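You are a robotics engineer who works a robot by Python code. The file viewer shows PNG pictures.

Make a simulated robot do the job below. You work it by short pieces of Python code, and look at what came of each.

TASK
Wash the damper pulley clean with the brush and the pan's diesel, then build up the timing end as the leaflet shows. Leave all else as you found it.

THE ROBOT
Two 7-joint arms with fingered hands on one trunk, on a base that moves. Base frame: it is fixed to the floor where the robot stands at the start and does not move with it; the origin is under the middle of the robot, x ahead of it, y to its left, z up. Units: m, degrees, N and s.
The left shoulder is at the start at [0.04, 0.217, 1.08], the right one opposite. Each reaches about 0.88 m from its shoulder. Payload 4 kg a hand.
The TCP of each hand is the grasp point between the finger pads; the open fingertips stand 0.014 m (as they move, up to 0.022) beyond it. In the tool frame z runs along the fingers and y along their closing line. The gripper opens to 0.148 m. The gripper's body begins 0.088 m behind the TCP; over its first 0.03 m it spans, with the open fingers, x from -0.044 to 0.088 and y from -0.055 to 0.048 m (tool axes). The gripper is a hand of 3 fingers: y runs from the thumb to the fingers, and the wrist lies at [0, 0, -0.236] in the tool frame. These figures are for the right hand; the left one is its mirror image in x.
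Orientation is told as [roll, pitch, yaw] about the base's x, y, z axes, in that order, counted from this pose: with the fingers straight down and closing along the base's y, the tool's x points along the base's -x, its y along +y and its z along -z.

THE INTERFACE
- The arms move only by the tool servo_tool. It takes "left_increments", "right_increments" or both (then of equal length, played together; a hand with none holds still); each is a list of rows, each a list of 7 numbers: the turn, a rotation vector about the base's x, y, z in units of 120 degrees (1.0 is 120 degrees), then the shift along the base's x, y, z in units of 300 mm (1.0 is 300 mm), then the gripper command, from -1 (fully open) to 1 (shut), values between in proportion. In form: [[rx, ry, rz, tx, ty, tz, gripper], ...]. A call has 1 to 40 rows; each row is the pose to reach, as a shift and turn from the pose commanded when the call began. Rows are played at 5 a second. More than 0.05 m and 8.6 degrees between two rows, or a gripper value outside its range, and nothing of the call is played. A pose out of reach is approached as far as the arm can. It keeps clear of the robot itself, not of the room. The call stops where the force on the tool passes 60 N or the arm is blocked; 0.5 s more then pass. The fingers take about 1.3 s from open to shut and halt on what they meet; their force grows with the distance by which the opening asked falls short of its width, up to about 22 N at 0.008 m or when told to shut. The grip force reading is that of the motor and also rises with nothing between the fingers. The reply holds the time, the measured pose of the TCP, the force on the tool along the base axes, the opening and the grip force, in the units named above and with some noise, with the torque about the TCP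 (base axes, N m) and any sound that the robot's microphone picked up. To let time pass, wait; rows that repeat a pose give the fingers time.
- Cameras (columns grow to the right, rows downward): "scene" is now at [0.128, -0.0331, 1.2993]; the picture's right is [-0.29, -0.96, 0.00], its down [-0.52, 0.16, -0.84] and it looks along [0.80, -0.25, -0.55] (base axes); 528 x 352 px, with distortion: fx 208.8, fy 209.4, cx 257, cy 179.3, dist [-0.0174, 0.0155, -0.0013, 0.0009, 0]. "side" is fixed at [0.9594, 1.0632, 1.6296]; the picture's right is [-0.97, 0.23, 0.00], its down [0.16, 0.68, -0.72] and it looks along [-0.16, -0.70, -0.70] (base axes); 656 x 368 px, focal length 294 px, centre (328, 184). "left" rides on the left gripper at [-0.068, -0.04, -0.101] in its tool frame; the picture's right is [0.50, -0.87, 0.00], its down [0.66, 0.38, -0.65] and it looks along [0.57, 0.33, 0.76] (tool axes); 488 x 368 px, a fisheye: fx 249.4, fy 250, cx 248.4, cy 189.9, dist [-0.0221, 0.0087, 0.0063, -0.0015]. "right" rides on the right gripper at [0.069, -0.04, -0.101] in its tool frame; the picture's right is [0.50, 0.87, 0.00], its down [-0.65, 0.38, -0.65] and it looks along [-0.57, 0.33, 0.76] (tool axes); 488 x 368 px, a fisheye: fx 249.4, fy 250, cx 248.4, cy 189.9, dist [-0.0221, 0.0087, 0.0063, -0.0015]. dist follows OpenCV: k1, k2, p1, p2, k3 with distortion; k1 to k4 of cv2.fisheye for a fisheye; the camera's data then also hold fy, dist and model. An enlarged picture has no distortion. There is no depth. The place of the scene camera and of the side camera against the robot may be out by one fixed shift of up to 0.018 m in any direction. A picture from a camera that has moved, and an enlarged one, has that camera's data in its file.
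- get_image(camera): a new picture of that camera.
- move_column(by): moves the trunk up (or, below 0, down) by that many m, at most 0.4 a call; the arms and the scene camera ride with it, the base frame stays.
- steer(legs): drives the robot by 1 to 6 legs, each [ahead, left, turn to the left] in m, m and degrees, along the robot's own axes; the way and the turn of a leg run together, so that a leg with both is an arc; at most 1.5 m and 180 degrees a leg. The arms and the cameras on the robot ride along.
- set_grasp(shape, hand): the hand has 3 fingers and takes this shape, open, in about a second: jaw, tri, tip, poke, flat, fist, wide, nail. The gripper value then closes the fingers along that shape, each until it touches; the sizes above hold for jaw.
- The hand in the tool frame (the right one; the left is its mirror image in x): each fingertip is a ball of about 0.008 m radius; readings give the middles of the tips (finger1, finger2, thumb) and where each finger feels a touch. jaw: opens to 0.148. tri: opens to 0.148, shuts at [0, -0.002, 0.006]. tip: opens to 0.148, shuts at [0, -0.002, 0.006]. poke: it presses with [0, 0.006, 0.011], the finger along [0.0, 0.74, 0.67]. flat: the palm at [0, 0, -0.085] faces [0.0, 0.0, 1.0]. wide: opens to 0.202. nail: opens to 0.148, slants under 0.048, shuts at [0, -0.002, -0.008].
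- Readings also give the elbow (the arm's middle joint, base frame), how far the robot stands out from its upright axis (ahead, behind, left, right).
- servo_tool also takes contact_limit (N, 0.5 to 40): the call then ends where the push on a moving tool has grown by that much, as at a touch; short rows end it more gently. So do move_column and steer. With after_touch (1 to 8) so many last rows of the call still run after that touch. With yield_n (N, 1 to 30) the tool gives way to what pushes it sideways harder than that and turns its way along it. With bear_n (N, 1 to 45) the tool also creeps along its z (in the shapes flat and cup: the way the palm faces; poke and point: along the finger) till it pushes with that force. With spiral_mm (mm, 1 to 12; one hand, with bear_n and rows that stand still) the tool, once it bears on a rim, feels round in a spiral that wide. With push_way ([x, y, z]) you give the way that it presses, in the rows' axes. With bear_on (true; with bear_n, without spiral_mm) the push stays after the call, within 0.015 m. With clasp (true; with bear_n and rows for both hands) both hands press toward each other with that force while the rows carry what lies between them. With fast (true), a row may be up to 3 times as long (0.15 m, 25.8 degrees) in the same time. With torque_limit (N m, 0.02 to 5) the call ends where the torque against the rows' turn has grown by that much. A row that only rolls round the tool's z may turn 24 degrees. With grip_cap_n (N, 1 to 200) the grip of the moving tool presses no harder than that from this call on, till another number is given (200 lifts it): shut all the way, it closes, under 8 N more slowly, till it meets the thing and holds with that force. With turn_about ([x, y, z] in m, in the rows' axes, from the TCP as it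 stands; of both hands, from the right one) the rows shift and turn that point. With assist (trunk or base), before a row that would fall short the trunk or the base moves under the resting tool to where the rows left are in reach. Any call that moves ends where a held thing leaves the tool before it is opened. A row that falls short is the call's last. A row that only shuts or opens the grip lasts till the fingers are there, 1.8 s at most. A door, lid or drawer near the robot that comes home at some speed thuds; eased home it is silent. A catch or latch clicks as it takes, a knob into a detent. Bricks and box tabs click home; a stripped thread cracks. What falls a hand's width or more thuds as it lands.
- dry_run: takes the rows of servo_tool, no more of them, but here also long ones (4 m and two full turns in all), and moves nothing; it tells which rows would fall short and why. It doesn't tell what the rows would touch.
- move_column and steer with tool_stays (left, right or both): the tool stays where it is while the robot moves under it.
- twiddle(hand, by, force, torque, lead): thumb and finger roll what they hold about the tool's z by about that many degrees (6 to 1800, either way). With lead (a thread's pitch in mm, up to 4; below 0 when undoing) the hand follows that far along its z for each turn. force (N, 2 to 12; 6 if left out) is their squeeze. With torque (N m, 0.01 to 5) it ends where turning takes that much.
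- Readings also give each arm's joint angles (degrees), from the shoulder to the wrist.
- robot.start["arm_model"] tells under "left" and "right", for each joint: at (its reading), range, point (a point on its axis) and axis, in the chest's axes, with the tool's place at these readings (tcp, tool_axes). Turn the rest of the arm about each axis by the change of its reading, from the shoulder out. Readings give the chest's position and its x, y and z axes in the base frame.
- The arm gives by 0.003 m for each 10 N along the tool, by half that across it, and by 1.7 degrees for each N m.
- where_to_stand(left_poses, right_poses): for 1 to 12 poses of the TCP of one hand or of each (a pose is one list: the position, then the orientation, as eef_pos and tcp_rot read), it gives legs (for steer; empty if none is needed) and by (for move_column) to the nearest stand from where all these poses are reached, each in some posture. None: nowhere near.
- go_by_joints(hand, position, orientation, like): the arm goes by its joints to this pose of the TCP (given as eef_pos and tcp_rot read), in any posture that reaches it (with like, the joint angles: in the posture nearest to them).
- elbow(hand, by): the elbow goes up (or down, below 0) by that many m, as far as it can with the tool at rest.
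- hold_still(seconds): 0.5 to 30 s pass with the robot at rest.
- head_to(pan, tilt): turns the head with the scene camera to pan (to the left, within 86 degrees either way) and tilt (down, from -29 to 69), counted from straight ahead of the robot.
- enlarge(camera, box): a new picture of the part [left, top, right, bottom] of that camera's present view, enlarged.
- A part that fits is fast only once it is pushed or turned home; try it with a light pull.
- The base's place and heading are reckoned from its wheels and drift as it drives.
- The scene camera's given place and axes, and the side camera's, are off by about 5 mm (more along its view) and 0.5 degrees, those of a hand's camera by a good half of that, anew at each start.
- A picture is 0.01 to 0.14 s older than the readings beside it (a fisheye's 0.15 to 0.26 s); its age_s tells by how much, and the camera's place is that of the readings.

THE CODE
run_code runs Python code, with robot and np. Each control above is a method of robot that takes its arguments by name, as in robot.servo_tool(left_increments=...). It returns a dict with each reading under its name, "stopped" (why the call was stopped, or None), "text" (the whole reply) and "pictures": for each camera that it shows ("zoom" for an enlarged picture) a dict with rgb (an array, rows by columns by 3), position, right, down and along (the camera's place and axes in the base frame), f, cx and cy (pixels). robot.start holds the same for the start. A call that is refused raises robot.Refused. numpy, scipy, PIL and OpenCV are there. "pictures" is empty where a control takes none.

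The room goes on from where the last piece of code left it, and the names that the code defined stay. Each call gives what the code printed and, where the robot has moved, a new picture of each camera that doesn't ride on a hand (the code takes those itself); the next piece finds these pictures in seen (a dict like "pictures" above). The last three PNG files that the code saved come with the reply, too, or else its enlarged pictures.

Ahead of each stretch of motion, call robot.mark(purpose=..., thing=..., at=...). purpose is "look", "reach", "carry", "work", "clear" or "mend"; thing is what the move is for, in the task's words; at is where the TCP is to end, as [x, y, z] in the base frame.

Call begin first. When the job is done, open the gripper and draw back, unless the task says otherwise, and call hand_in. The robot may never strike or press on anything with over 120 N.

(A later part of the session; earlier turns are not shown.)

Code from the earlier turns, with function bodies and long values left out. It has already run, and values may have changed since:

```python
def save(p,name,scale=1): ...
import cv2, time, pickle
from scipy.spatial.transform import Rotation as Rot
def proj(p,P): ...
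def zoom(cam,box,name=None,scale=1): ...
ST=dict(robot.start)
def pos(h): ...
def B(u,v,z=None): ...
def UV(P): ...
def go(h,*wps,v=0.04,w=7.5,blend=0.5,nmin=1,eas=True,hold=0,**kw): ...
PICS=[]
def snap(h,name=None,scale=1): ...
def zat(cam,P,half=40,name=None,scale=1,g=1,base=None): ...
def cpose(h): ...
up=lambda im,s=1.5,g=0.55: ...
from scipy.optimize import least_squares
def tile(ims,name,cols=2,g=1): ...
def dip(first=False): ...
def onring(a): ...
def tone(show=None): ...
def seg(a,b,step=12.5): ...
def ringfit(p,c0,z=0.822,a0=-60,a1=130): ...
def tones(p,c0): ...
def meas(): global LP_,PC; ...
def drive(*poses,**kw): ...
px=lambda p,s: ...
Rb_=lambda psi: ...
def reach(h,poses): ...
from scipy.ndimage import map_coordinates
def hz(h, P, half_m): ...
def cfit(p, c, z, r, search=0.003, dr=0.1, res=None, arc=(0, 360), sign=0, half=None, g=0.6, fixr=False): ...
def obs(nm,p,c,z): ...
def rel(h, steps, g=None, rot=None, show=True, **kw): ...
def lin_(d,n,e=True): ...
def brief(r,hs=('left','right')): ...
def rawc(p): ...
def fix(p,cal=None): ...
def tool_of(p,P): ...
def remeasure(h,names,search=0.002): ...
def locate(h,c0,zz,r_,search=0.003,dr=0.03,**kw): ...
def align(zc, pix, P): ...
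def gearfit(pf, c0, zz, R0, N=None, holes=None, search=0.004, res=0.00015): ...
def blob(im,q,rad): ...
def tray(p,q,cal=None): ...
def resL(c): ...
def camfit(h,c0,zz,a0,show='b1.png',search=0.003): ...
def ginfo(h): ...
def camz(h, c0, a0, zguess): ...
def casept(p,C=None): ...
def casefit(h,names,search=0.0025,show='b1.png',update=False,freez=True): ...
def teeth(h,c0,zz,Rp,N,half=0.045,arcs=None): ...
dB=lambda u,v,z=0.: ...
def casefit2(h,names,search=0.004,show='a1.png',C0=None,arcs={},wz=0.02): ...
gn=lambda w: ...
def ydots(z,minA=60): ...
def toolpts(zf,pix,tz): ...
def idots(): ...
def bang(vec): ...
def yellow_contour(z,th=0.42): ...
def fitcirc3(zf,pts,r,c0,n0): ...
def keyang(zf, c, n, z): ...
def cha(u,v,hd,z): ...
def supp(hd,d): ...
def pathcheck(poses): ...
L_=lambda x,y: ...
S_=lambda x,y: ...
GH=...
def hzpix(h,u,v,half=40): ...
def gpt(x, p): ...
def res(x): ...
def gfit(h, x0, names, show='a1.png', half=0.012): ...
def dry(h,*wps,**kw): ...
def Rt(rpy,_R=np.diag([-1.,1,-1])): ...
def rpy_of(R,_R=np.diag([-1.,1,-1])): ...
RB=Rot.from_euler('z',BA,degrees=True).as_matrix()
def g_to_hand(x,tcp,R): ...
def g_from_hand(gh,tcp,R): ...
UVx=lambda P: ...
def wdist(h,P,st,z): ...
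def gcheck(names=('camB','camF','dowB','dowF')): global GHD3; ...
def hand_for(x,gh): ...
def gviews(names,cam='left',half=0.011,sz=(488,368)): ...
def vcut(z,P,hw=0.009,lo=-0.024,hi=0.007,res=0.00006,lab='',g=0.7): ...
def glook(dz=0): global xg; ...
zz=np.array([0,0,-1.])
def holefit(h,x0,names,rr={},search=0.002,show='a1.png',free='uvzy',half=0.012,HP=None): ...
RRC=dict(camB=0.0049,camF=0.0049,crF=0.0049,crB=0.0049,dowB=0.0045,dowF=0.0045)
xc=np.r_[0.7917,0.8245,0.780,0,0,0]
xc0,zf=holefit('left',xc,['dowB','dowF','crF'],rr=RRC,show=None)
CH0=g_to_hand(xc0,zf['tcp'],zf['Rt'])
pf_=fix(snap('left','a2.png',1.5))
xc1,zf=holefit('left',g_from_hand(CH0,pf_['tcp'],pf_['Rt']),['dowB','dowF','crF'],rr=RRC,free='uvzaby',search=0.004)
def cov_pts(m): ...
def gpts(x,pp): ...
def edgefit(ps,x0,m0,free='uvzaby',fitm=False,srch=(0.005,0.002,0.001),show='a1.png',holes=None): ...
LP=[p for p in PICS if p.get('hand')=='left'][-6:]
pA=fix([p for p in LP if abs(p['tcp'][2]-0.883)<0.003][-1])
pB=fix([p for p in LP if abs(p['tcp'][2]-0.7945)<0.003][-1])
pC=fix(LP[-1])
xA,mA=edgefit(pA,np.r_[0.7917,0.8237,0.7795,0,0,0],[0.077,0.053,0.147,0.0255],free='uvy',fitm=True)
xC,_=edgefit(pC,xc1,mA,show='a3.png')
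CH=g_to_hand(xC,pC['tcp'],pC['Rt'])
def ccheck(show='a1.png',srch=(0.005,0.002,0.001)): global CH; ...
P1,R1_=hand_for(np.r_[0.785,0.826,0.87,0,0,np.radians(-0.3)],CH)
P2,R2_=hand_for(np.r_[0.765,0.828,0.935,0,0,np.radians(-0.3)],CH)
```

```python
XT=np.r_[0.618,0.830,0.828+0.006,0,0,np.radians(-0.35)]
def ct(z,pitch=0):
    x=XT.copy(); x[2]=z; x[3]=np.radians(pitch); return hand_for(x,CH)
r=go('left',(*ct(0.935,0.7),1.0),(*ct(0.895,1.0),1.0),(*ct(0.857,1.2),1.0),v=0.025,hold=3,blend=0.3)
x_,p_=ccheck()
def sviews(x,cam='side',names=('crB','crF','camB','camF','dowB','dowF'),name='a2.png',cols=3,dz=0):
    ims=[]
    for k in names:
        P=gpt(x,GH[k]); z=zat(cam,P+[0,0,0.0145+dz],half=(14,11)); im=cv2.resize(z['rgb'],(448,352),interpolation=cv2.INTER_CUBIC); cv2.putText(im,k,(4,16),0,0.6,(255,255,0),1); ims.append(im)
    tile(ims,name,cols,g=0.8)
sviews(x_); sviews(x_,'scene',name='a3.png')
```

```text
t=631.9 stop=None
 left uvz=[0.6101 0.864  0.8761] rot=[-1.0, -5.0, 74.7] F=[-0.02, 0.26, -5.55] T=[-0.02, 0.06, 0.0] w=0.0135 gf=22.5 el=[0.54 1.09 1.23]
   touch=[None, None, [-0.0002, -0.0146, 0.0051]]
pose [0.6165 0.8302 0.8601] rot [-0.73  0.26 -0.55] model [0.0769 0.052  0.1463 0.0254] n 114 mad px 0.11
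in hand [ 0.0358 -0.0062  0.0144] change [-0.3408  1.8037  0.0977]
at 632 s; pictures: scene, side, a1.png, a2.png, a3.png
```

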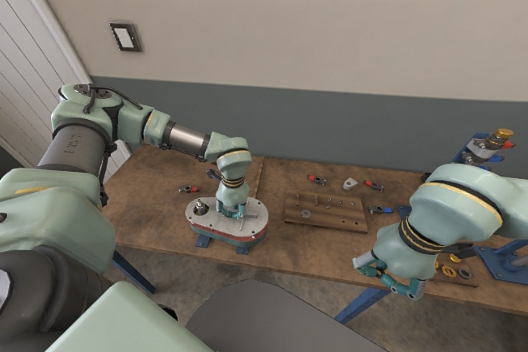

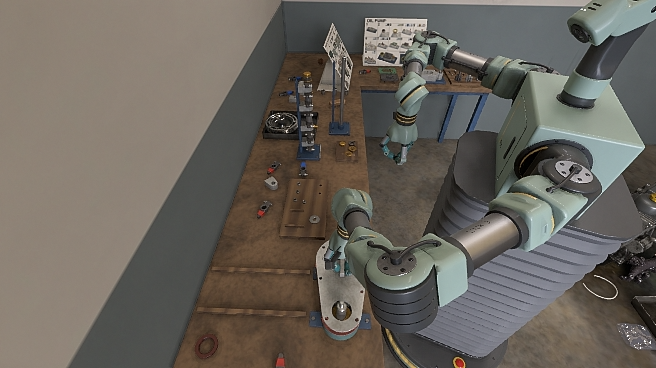

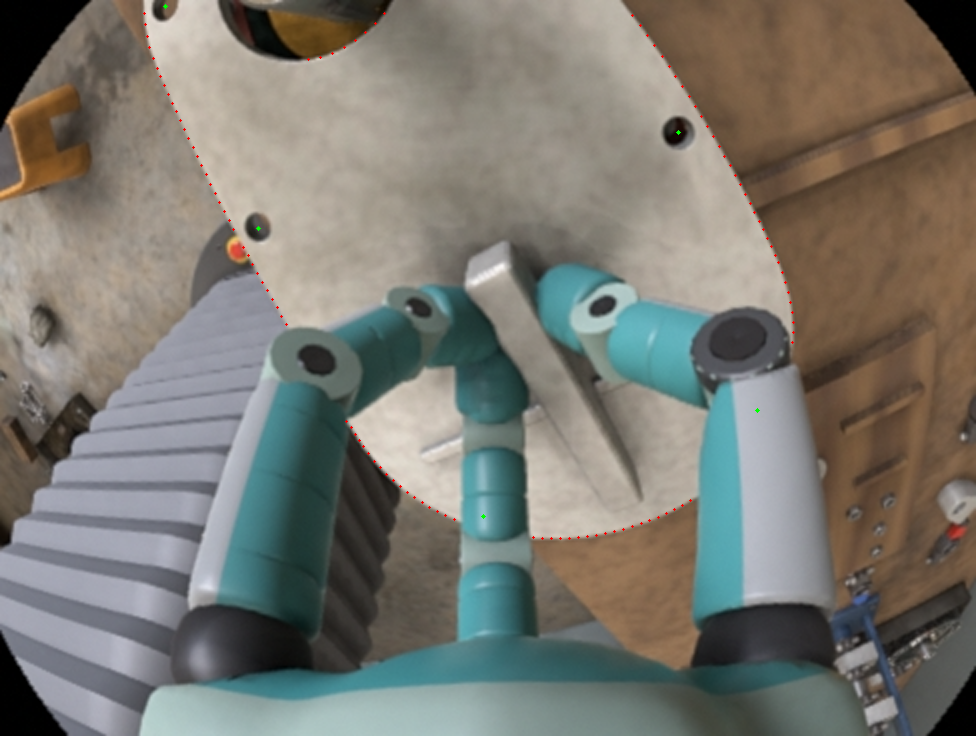

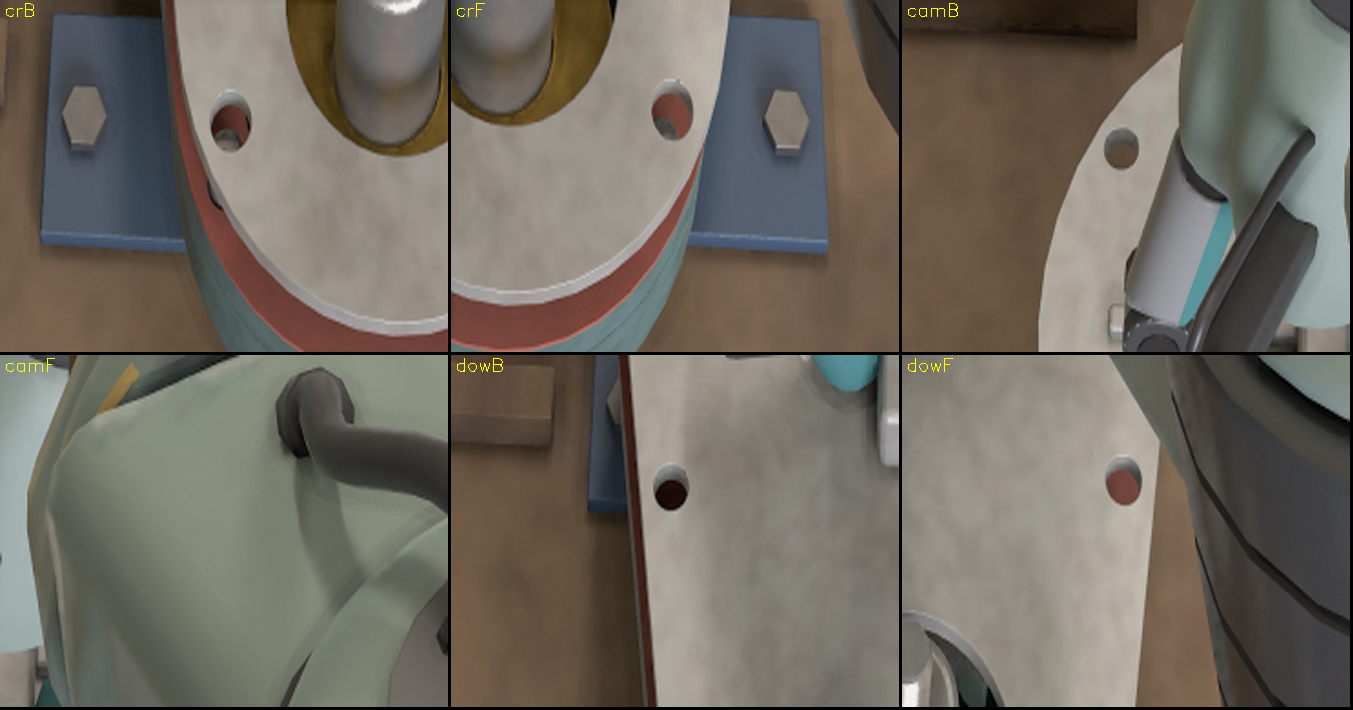

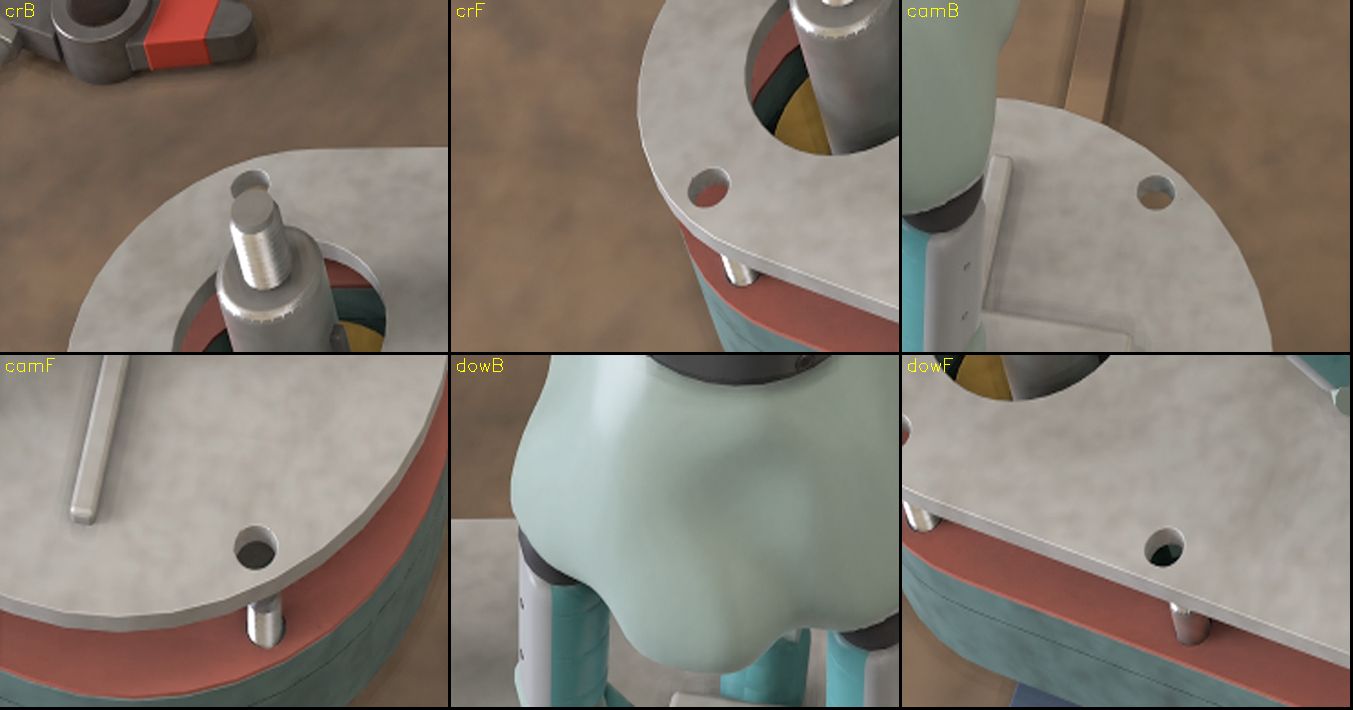

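```python
def fcuts(x,lst,name='a1.png',lo=-0.04,hi=0.012):
    ims=[]
    for cam,k in lst:
        P=gpt(x,GH[k])+[0,0,0.0145]; z=zat(cam,P-[0,0,0.012],half=(16,12)); ims.append(vcut(z,P,hw=0.016,lo=lo,hi=hi,res=0.0001,lab=cam+' '+k,g=0.8))
    tile(ims,name,5)
fcuts(x_,[('scene','crF'),('scene','dowF'),('scene','camF'),('side','crB'),('side','crF')])
```

```text
at 632 s; pictures: a1.png
```

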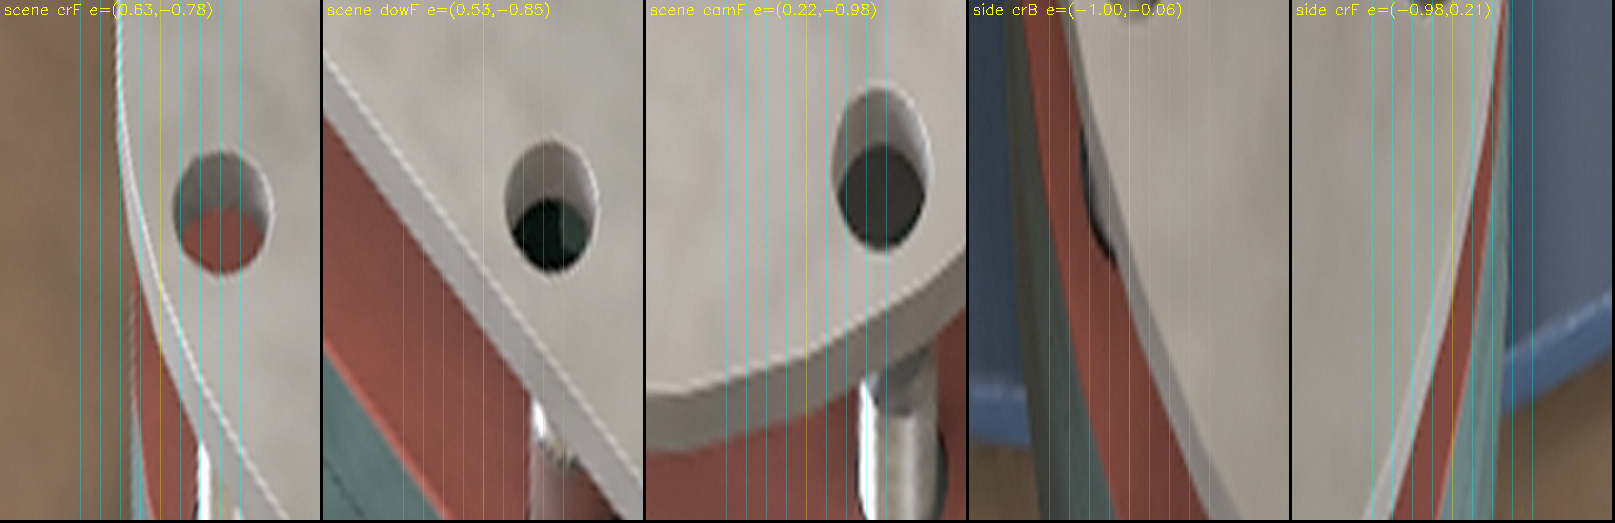

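```python
def cmove(x,du,dv,dz,rot=(0,0,0),n=4,hold=3,about=(0.06,0),**kw):
    # shift/turn the held thing; rot in bench axes (deg) about a point on it
    rv=RB@np.array(rot,float); c=gpt(x,about); P=cpose('left')[0]; d=B(du,dv,dz)+Rot.from_rotvec(rv,degrees=True).apply(P-c)-(P-c)
    s=np.r_[np.arange(1,n+1)/n,np.ones(hold)]
    return rel('left',np.outer(s,d),rot=np.outer(s,rv),**kw)
r=cmove(x_,0.0007,-0.00135,-0.0095,(1.2,-0.26,0.2))
x_,p_=ccheck(show=None)
def fcuts(x,lst,name='a1.png',lo=-0.035,hi=0.012,off={'scene':B(0,-0.007,0.004),'side':B(0,0,0.0145)}):
    ims=[]
    for cam,k in lst:
        P=gpt(x,GH[k])+off[cam]; z=zat(cam,P-[0,0,0.012],half=(16,12)); ims.append(vcut(z,P,hw=0.014,lo=lo,hi=hi,res=0.0001,lab=cam+' '+k,g=0.8))
    tile(ims,name,5)
fcuts(x_,[('scene','crF'),('scene','dowF'),('scene','camF'),('scene','camB')])
sviews(x_,names=('crB','crF','camB','dowB'),cols=4)
```

```text
t=633.5 stop=None
 left uvz=[0.6111 0.8628 0.8651] rot=[-1.2, -6.3, 74.8] F=[0.06, 0.09, -5.59] T=[-0.06, 0.05, 0.0] w=0.0135 gf=21.5 el=[0.55 1.08 1.22]
   touch=[None, None, [0.0001, -0.0139, 0.0045]]
pose [0.6171 0.8282 0.8495] rot [ 0.52 -0.11 -0.58] model [0.0769 0.052  0.1463 0.0254] n 114 mad px 0.12
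in hand [ 0.0359 -0.0062  0.0143] change [ 0.1706  0.1047 -0.0246]
at 633 s; pictures: scene, side, a1.png, a2.png
```

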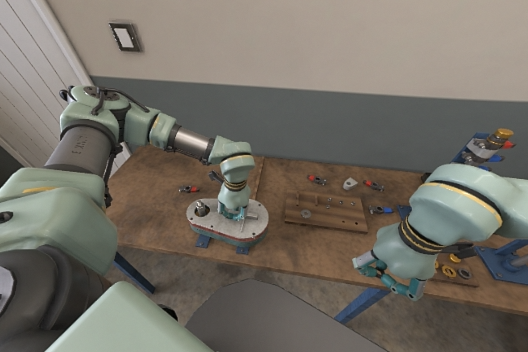

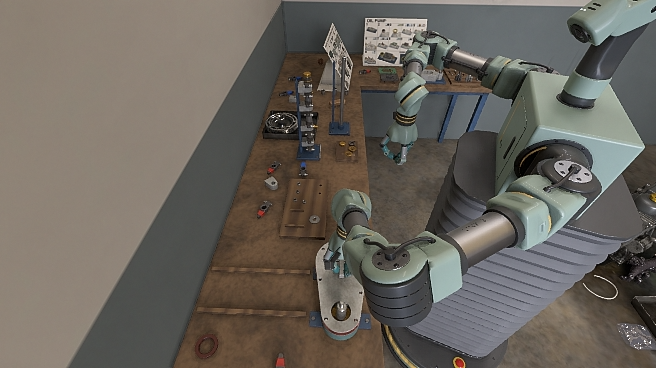

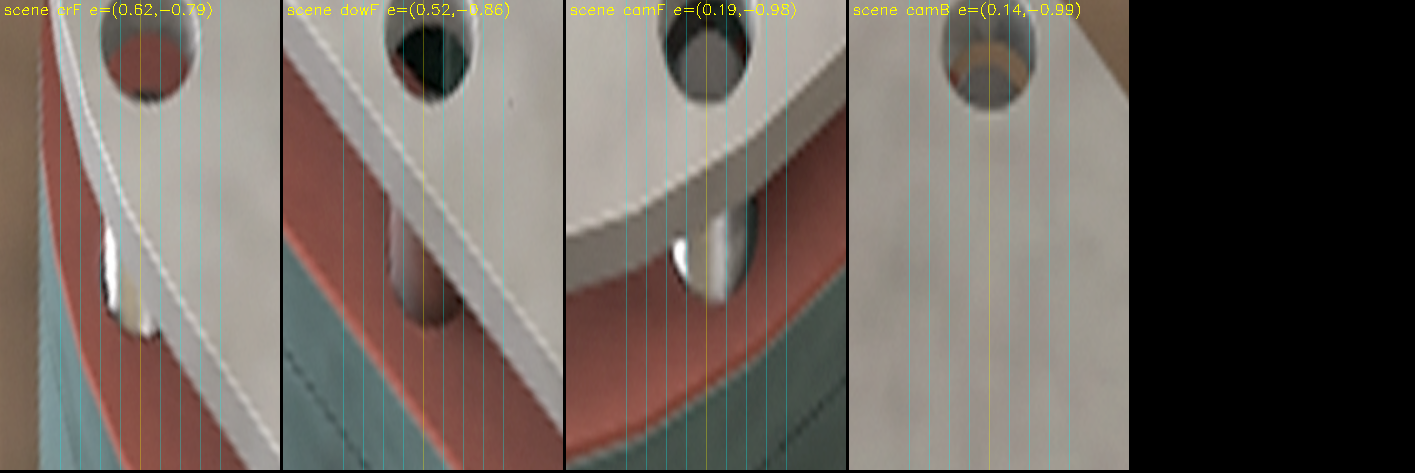

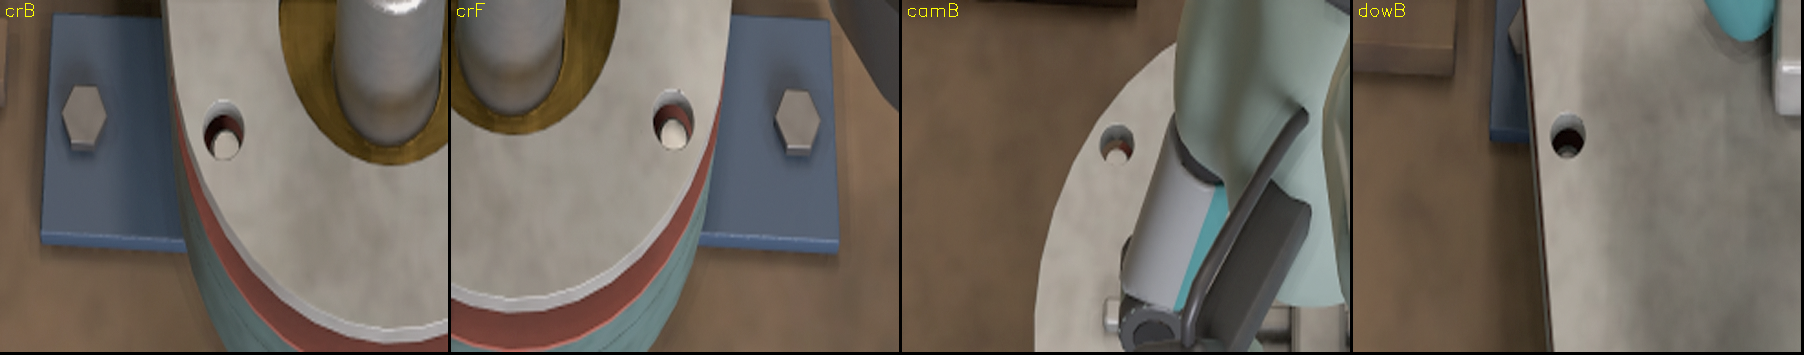

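```python
rv=RB@np.array([-0.45,0.1,0.15]); c_=gpt(x_,(0.06,0)); P_=cpose('left')[0]; d=B(-0.00025,-0.0001,0)+Rot.from_rotvec(rv,degrees=True).apply(P_-c_)-(P_-c_)
dzs=[0.0003,0.001,0.002,0.003,0.004,0.005,0.006,0.007,0.008,0.008,0.008]
r=rel('left',[d+zz*s for s in dzs],rot=[rv]*len(dzs),contact_limit=2.0)
x_,p_=ccheck(show=None)
OFF={'scene':B(0.008,-0.011,0.002),'side':B(0,0,0.0145)}
fcuts(x_,[('scene','crF'),('scene','dowF'),('scene','camF'),('scene','camB')],off=OFF,lo=-0.028,hi=0.016)
sviews(x_,names=('crB','crF','camB','dowB'),cols=4)
```

```text
t=635.8 stop=None
 left uvz=[0.611  0.8614 0.8607] rot=[-1.2, -5.7, 75.3] F=[-0.06, 1.64, -4.43] T=[-0.03, 0.01, 0.02] w=0.0135 gf=21.8 el=[0.55 1.09 1.22]
   touch=[None, None, [0.0007, -0.0136, 0.0036]]
pose [0.6184 0.8282 0.843 ] rot [ 1.41 -0.49 -0.08] model [0.0769 0.052  0.1463 0.0254] n 114 mad px 0.15
in hand [ 0.0355 -0.0062  0.0152] change [ 0.526  -1.4583  0.1651]
at 636 s; pictures: scene, side, a1.png, a2.png
```

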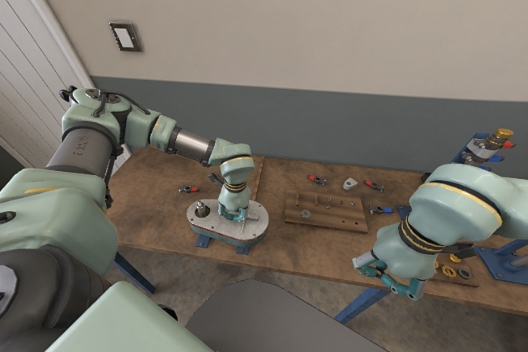

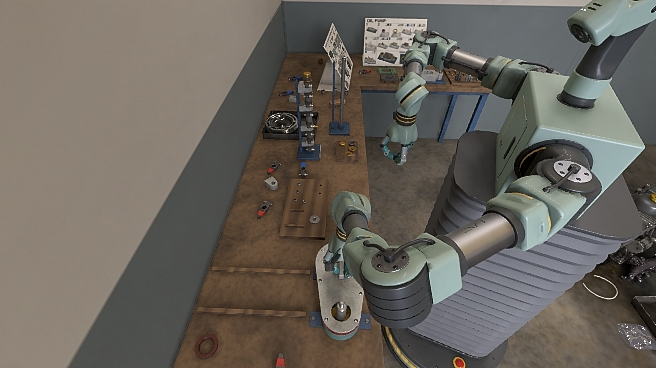

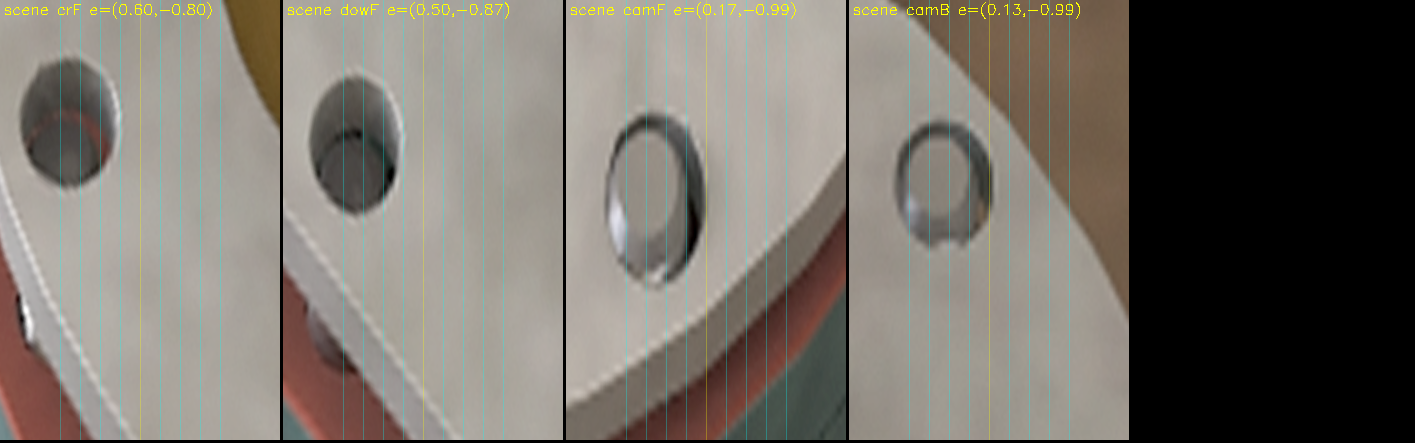

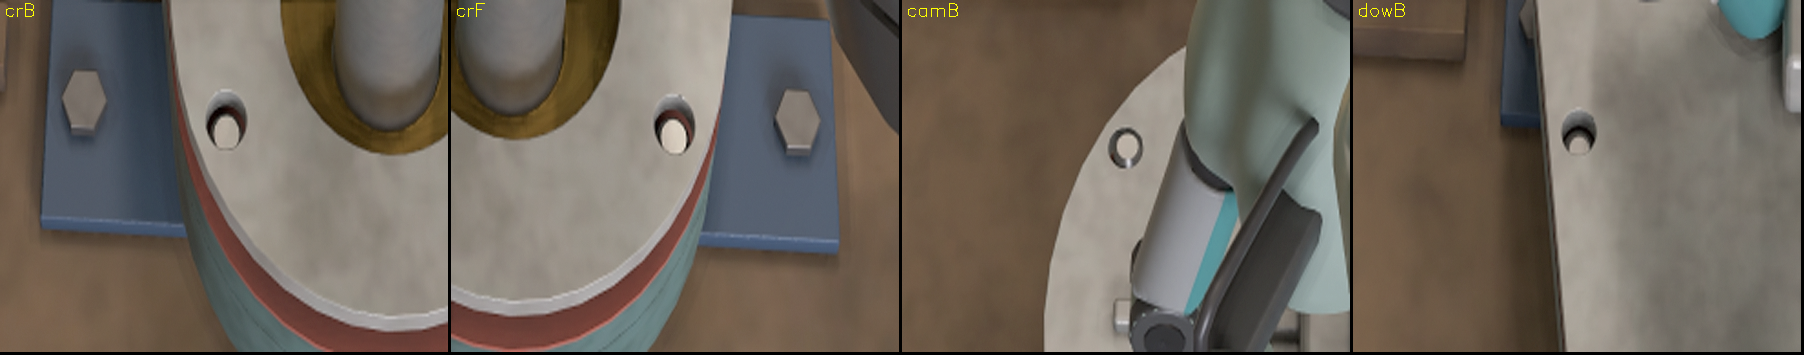

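```python
rv=RB@np.array([-1.3,0.3,0.0]); c_=gpt(x_,(0.0,0)); P_=cpose('left')[0]; d=Rot.from_rotvec(rv,degrees=True).apply(P_-c_)-(P_-c_); sh=B(0.0,0.0006,0)
ss=[0.1,0.35,0.6,0.85,1,1,1,1,1]; dzs=[0,0.0003,0.0006,0.001,0.002,0.003,0.004,0.004,0.004]
r=rel('left',[sh+d*s+zz*z_ for s,z_ in zip(ss,dzs)],rot=[rv*s for s in ss],contact_limit=3.0)
x_,p_=ccheck(show=None)
OFF={'scene':B(0.004,-0.006,0.0),'side':B(0,0,0.0145)}
fcuts(x_,[('scene','crF'),('scene','dowF'),('scene','camF'),('scene','camB')],off=OFF,lo=-0.024,hi=0.02)
sviews(x_,names=('crB','crF','camB','dowB'),cols=4)
```

```text
t=637.8 stop=None
 left uvz=[0.6123 0.8626 0.8546] rot=[-1.0, -4.9, 75.3] F=[0.53, -0.25, -5.6] T=[-0.01, 0.02, 0.02] w=0.0135 gf=21.7 el=[0.55 1.09 1.21]
   touch=[None, None, [-0.0006, -0.014, 0.0053]]
pose [0.6178 0.8289 0.8382] rot [-1.13  0.01 -0.27] model [0.0769 0.052  0.1463 0.0254] n 115 mad px 0.12
in hand [ 0.0358 -0.0062  0.0143] change [-0.3859  1.6186  0.0376]
at 638 s; pictures: scene, side, a1.png, a2.png
```

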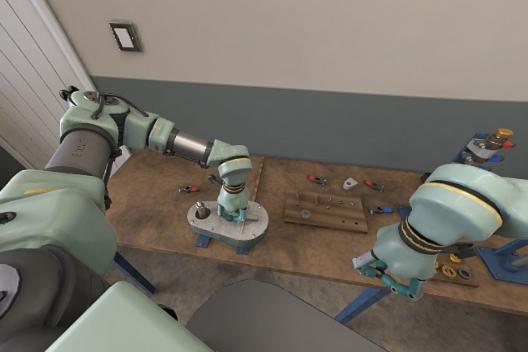

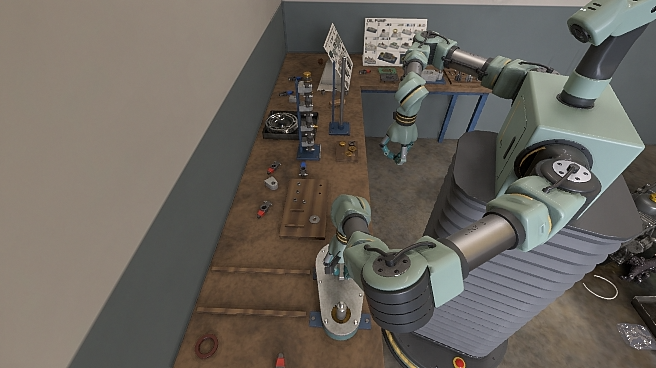

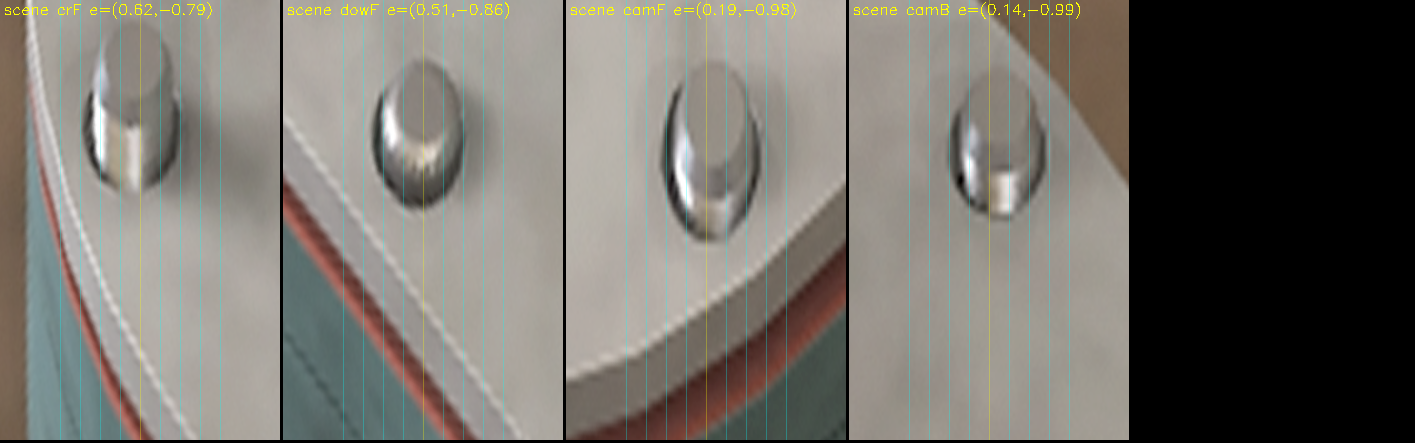

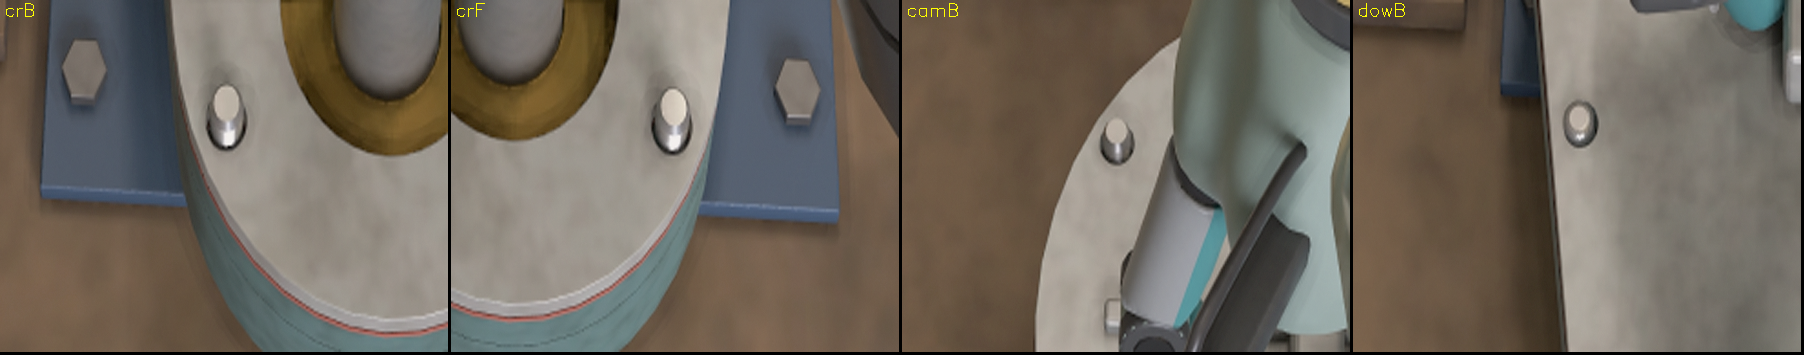

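```python
rv=RB@np.array([0.6,0,0.0])
ss=[0.3,0.6,1,1,1,1,1,1,1,1]
r=rel('left',[zz*z_ for z_ in np.arange(1,11)*0.001],rot=[rv*s for s in ss],contact_limit=10.0)
x_,p_=ccheck(show=None)
fcuts(x_,[('scene','crF'),('scene','dowF'),('scene','camF'),('scene','camB')],off=OFF,lo=-0.024,hi=0.02)
sviews(x_,names=('crB','crF','camB','dowB'),cols=4)
```

```text
t=638.9 stop=stopped in row 3 (left hand): the force on the tool passed its limit at 73 
 left uvz=[0.6137 0.8609 0.8613] rot=[-1.1, -4.7, 75.3] F=[0.5, 0.4, -0.3] T=[-0.02, -0.01, 0.03] w=0.0108 gf=21.5 el=[0.54 1.09 1.22]
  heard: thud
pose [0.6157 0.8304 0.8336] rot [ 0.01 -0.04 -0.2 ] model [0.0769 0.052  0.1463 0.0254] n 114 mad px 0.11
in hand [ 0.034  -0.0037  0.0271] change [-0.1884 -1.2089 -0.0369]
at 640 s; hardest force stop 73 N; pictures: scene, side, a1.png, a2.png
```

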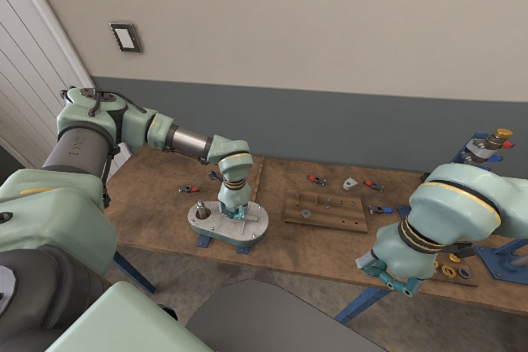

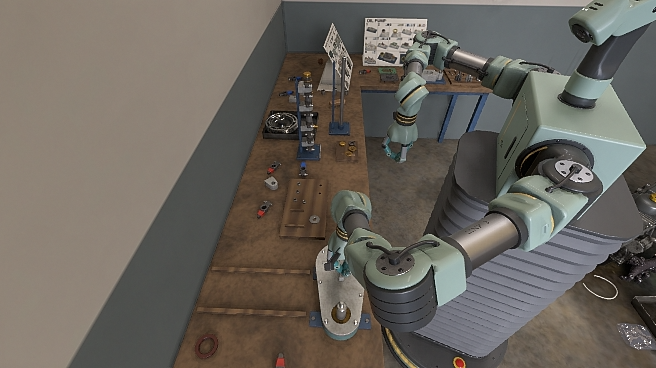

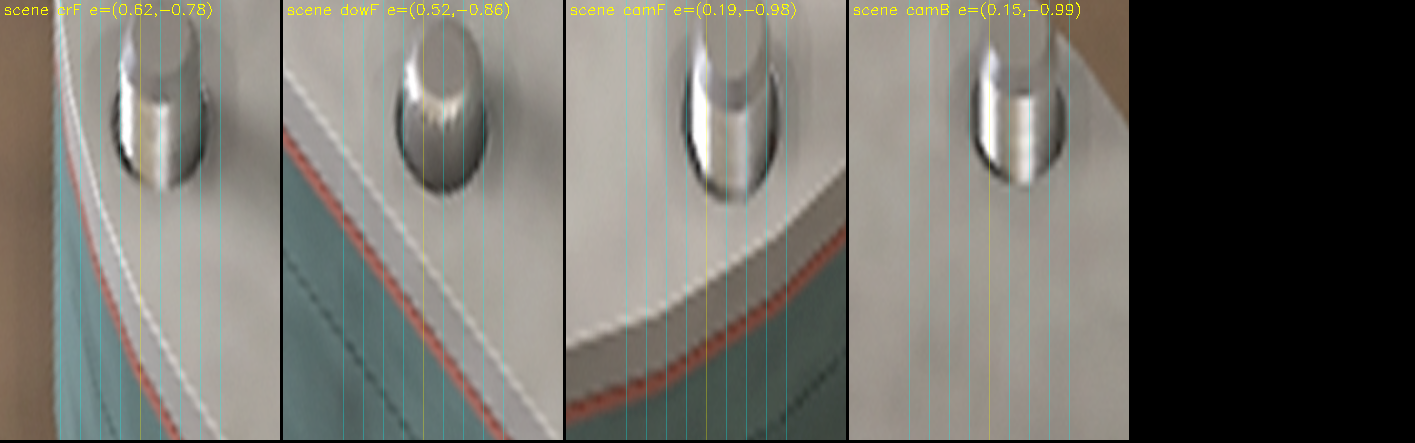

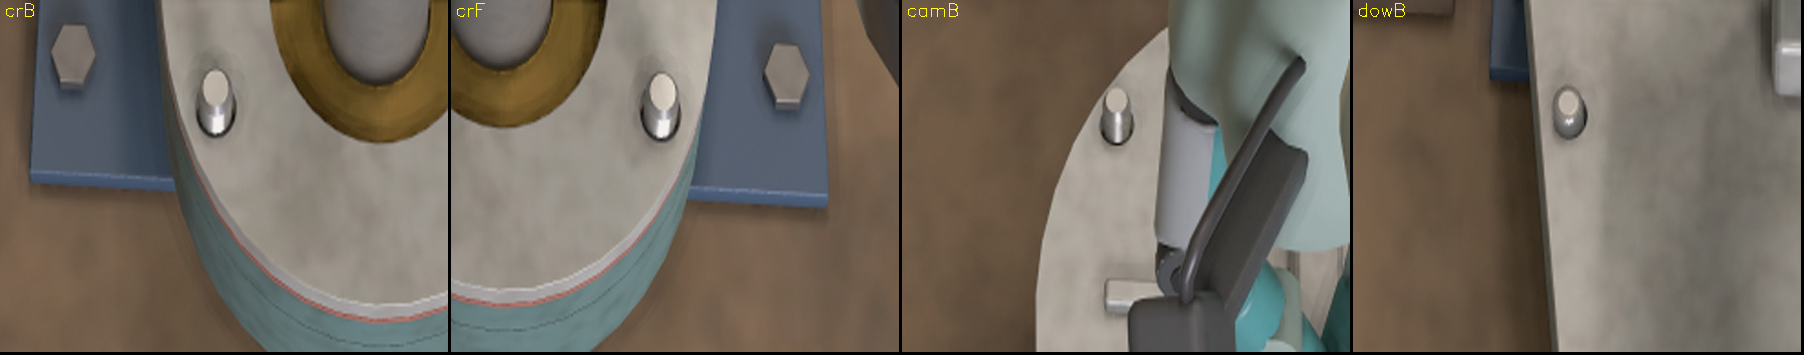

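```python
print(r['text'])
pr_=snap('right'); pl=snap('left'); print(ST['right_gripper_width'],ST['right_touch'],UV(pos('right')),ST['chest position'])
z=zat('scene',B(0.65,0.75,0.8),half=(110,72))
tile([up(pr_['rgb'],1.5,0.7),up(pl['rgb'],1.5,0.7),up(z['rgb'],1.4,0.7)],'a1.png',2)
```

```text
t: 638.9
left_eef_pos: [0.8215, 0.6656, 0.8613]
left_tcp_rot: [-1.1, -4.7, 75.3]
left_ft_force: [0.5, 0.4, -0.3]
left_ft_torque: [-0.02, -0.01, 0.03]
left_gripper_width: 0.0108
left_gripper_force: 21.5
left_shape: jaw
left_fingertips: [[-0.0067, -0.0056, 0.0019], [-0.0054, 0.0015, -0.0005], [0.0005, -0.006, 0.0]]
left_joint angles: [89.6, 56.2, -116.3, 116.1, -129.0, 84.1, 60.8]
left_elbow: [0.8157, 0.9063, 1.2188]
right_eef_pos: [0.5573, 0.371, 0.9799]
right_tcp_rot: [-0.2, 0.0, 50.8]
right_ft_force: [0.1, 0.1, -0.1]
right_ft_torque: [-0.02, 0.01, 0.0]
right_gripper_width: 0.0067
right_gripper_force: 6.8
right_shape: nail
right_fingertips: [[0.0058, 0.0033, -0.0108], [-0.0059, 0.0034, -0.0109], [-0.0001, -0.0093, -0.0106]]
right_joint angles: [94.2, 26.8, -98.1, 125.9, -121.6, 99.6, 70.9]
right_elbow: [0.3977, 0.1422, 1.2538]
left joints allow a turn about the tool's z of: [240.0, -140.0]
trunk travel left (down, up): [-0.404, 0.102]
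robot x, y, heading: [0.3053, 0.6522, -36.5]
stands out: [0.473, 0.276, 0.582, 0.417]
chest position: [0.31, 0.6526, 1.2324]
chest axes: [[0.8037, -0.595, -0.0052], [0.595, 0.8037, -0.001], [0.0048, -0.0023, 1.0]]
head pan, tilt: [30.1, 45.1]
heard: thud
stops so far: 3, the hardest at 73 N
stopped in row 3 (left hand): the force on the tool passed its limit at 73 N (the readings are from after the stop); the commanded pose is now the measured one
0.0067 None [0.4379 0.5064 0.9799] [0.31, 0.6526, 1.2324]
at 640 s; pictures: a1.png
```

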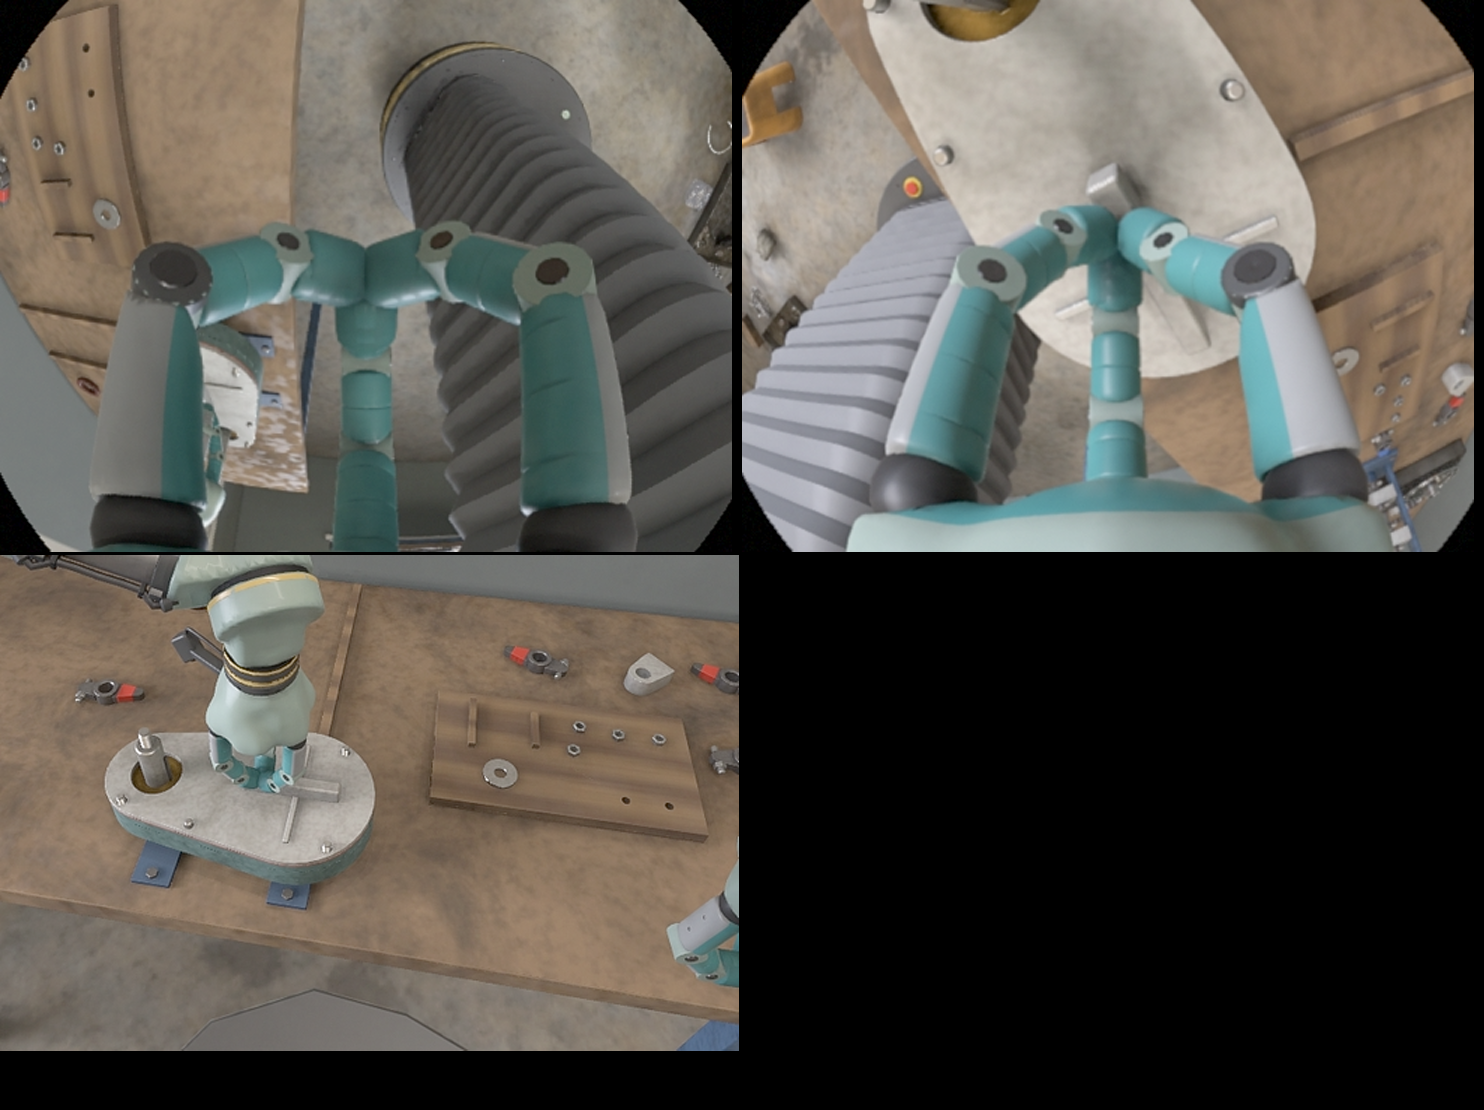

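```python
ims=[zoom('right',b)['rgb'] for b in([160,0,320,120],[160,80,320,200],[160,170,320,290],[280,0,440,120])]
tile([up(i,1.5,0.6) for i in ims],'a1.png',2)
ims=[zoom('side',b)['rgb'] for b in([360,130,460,230],[340,220,440,320])]
tile([up(i,1.6,0.6) for i in ims],'a2.png',2)
z=zoom('scene',[150,240,450,352]); save(up(z['rgb'],2.4,0.6),'a3.png')
print(proj(fix(pr_),B(0.438,0.506,0)), proj(seen['side'],B(0.438,0.506,0)))
```

```text
[248.0956  29.7593] [368.8248 293.8602]
at 640 s; pictures: a1.png, a3.png
```

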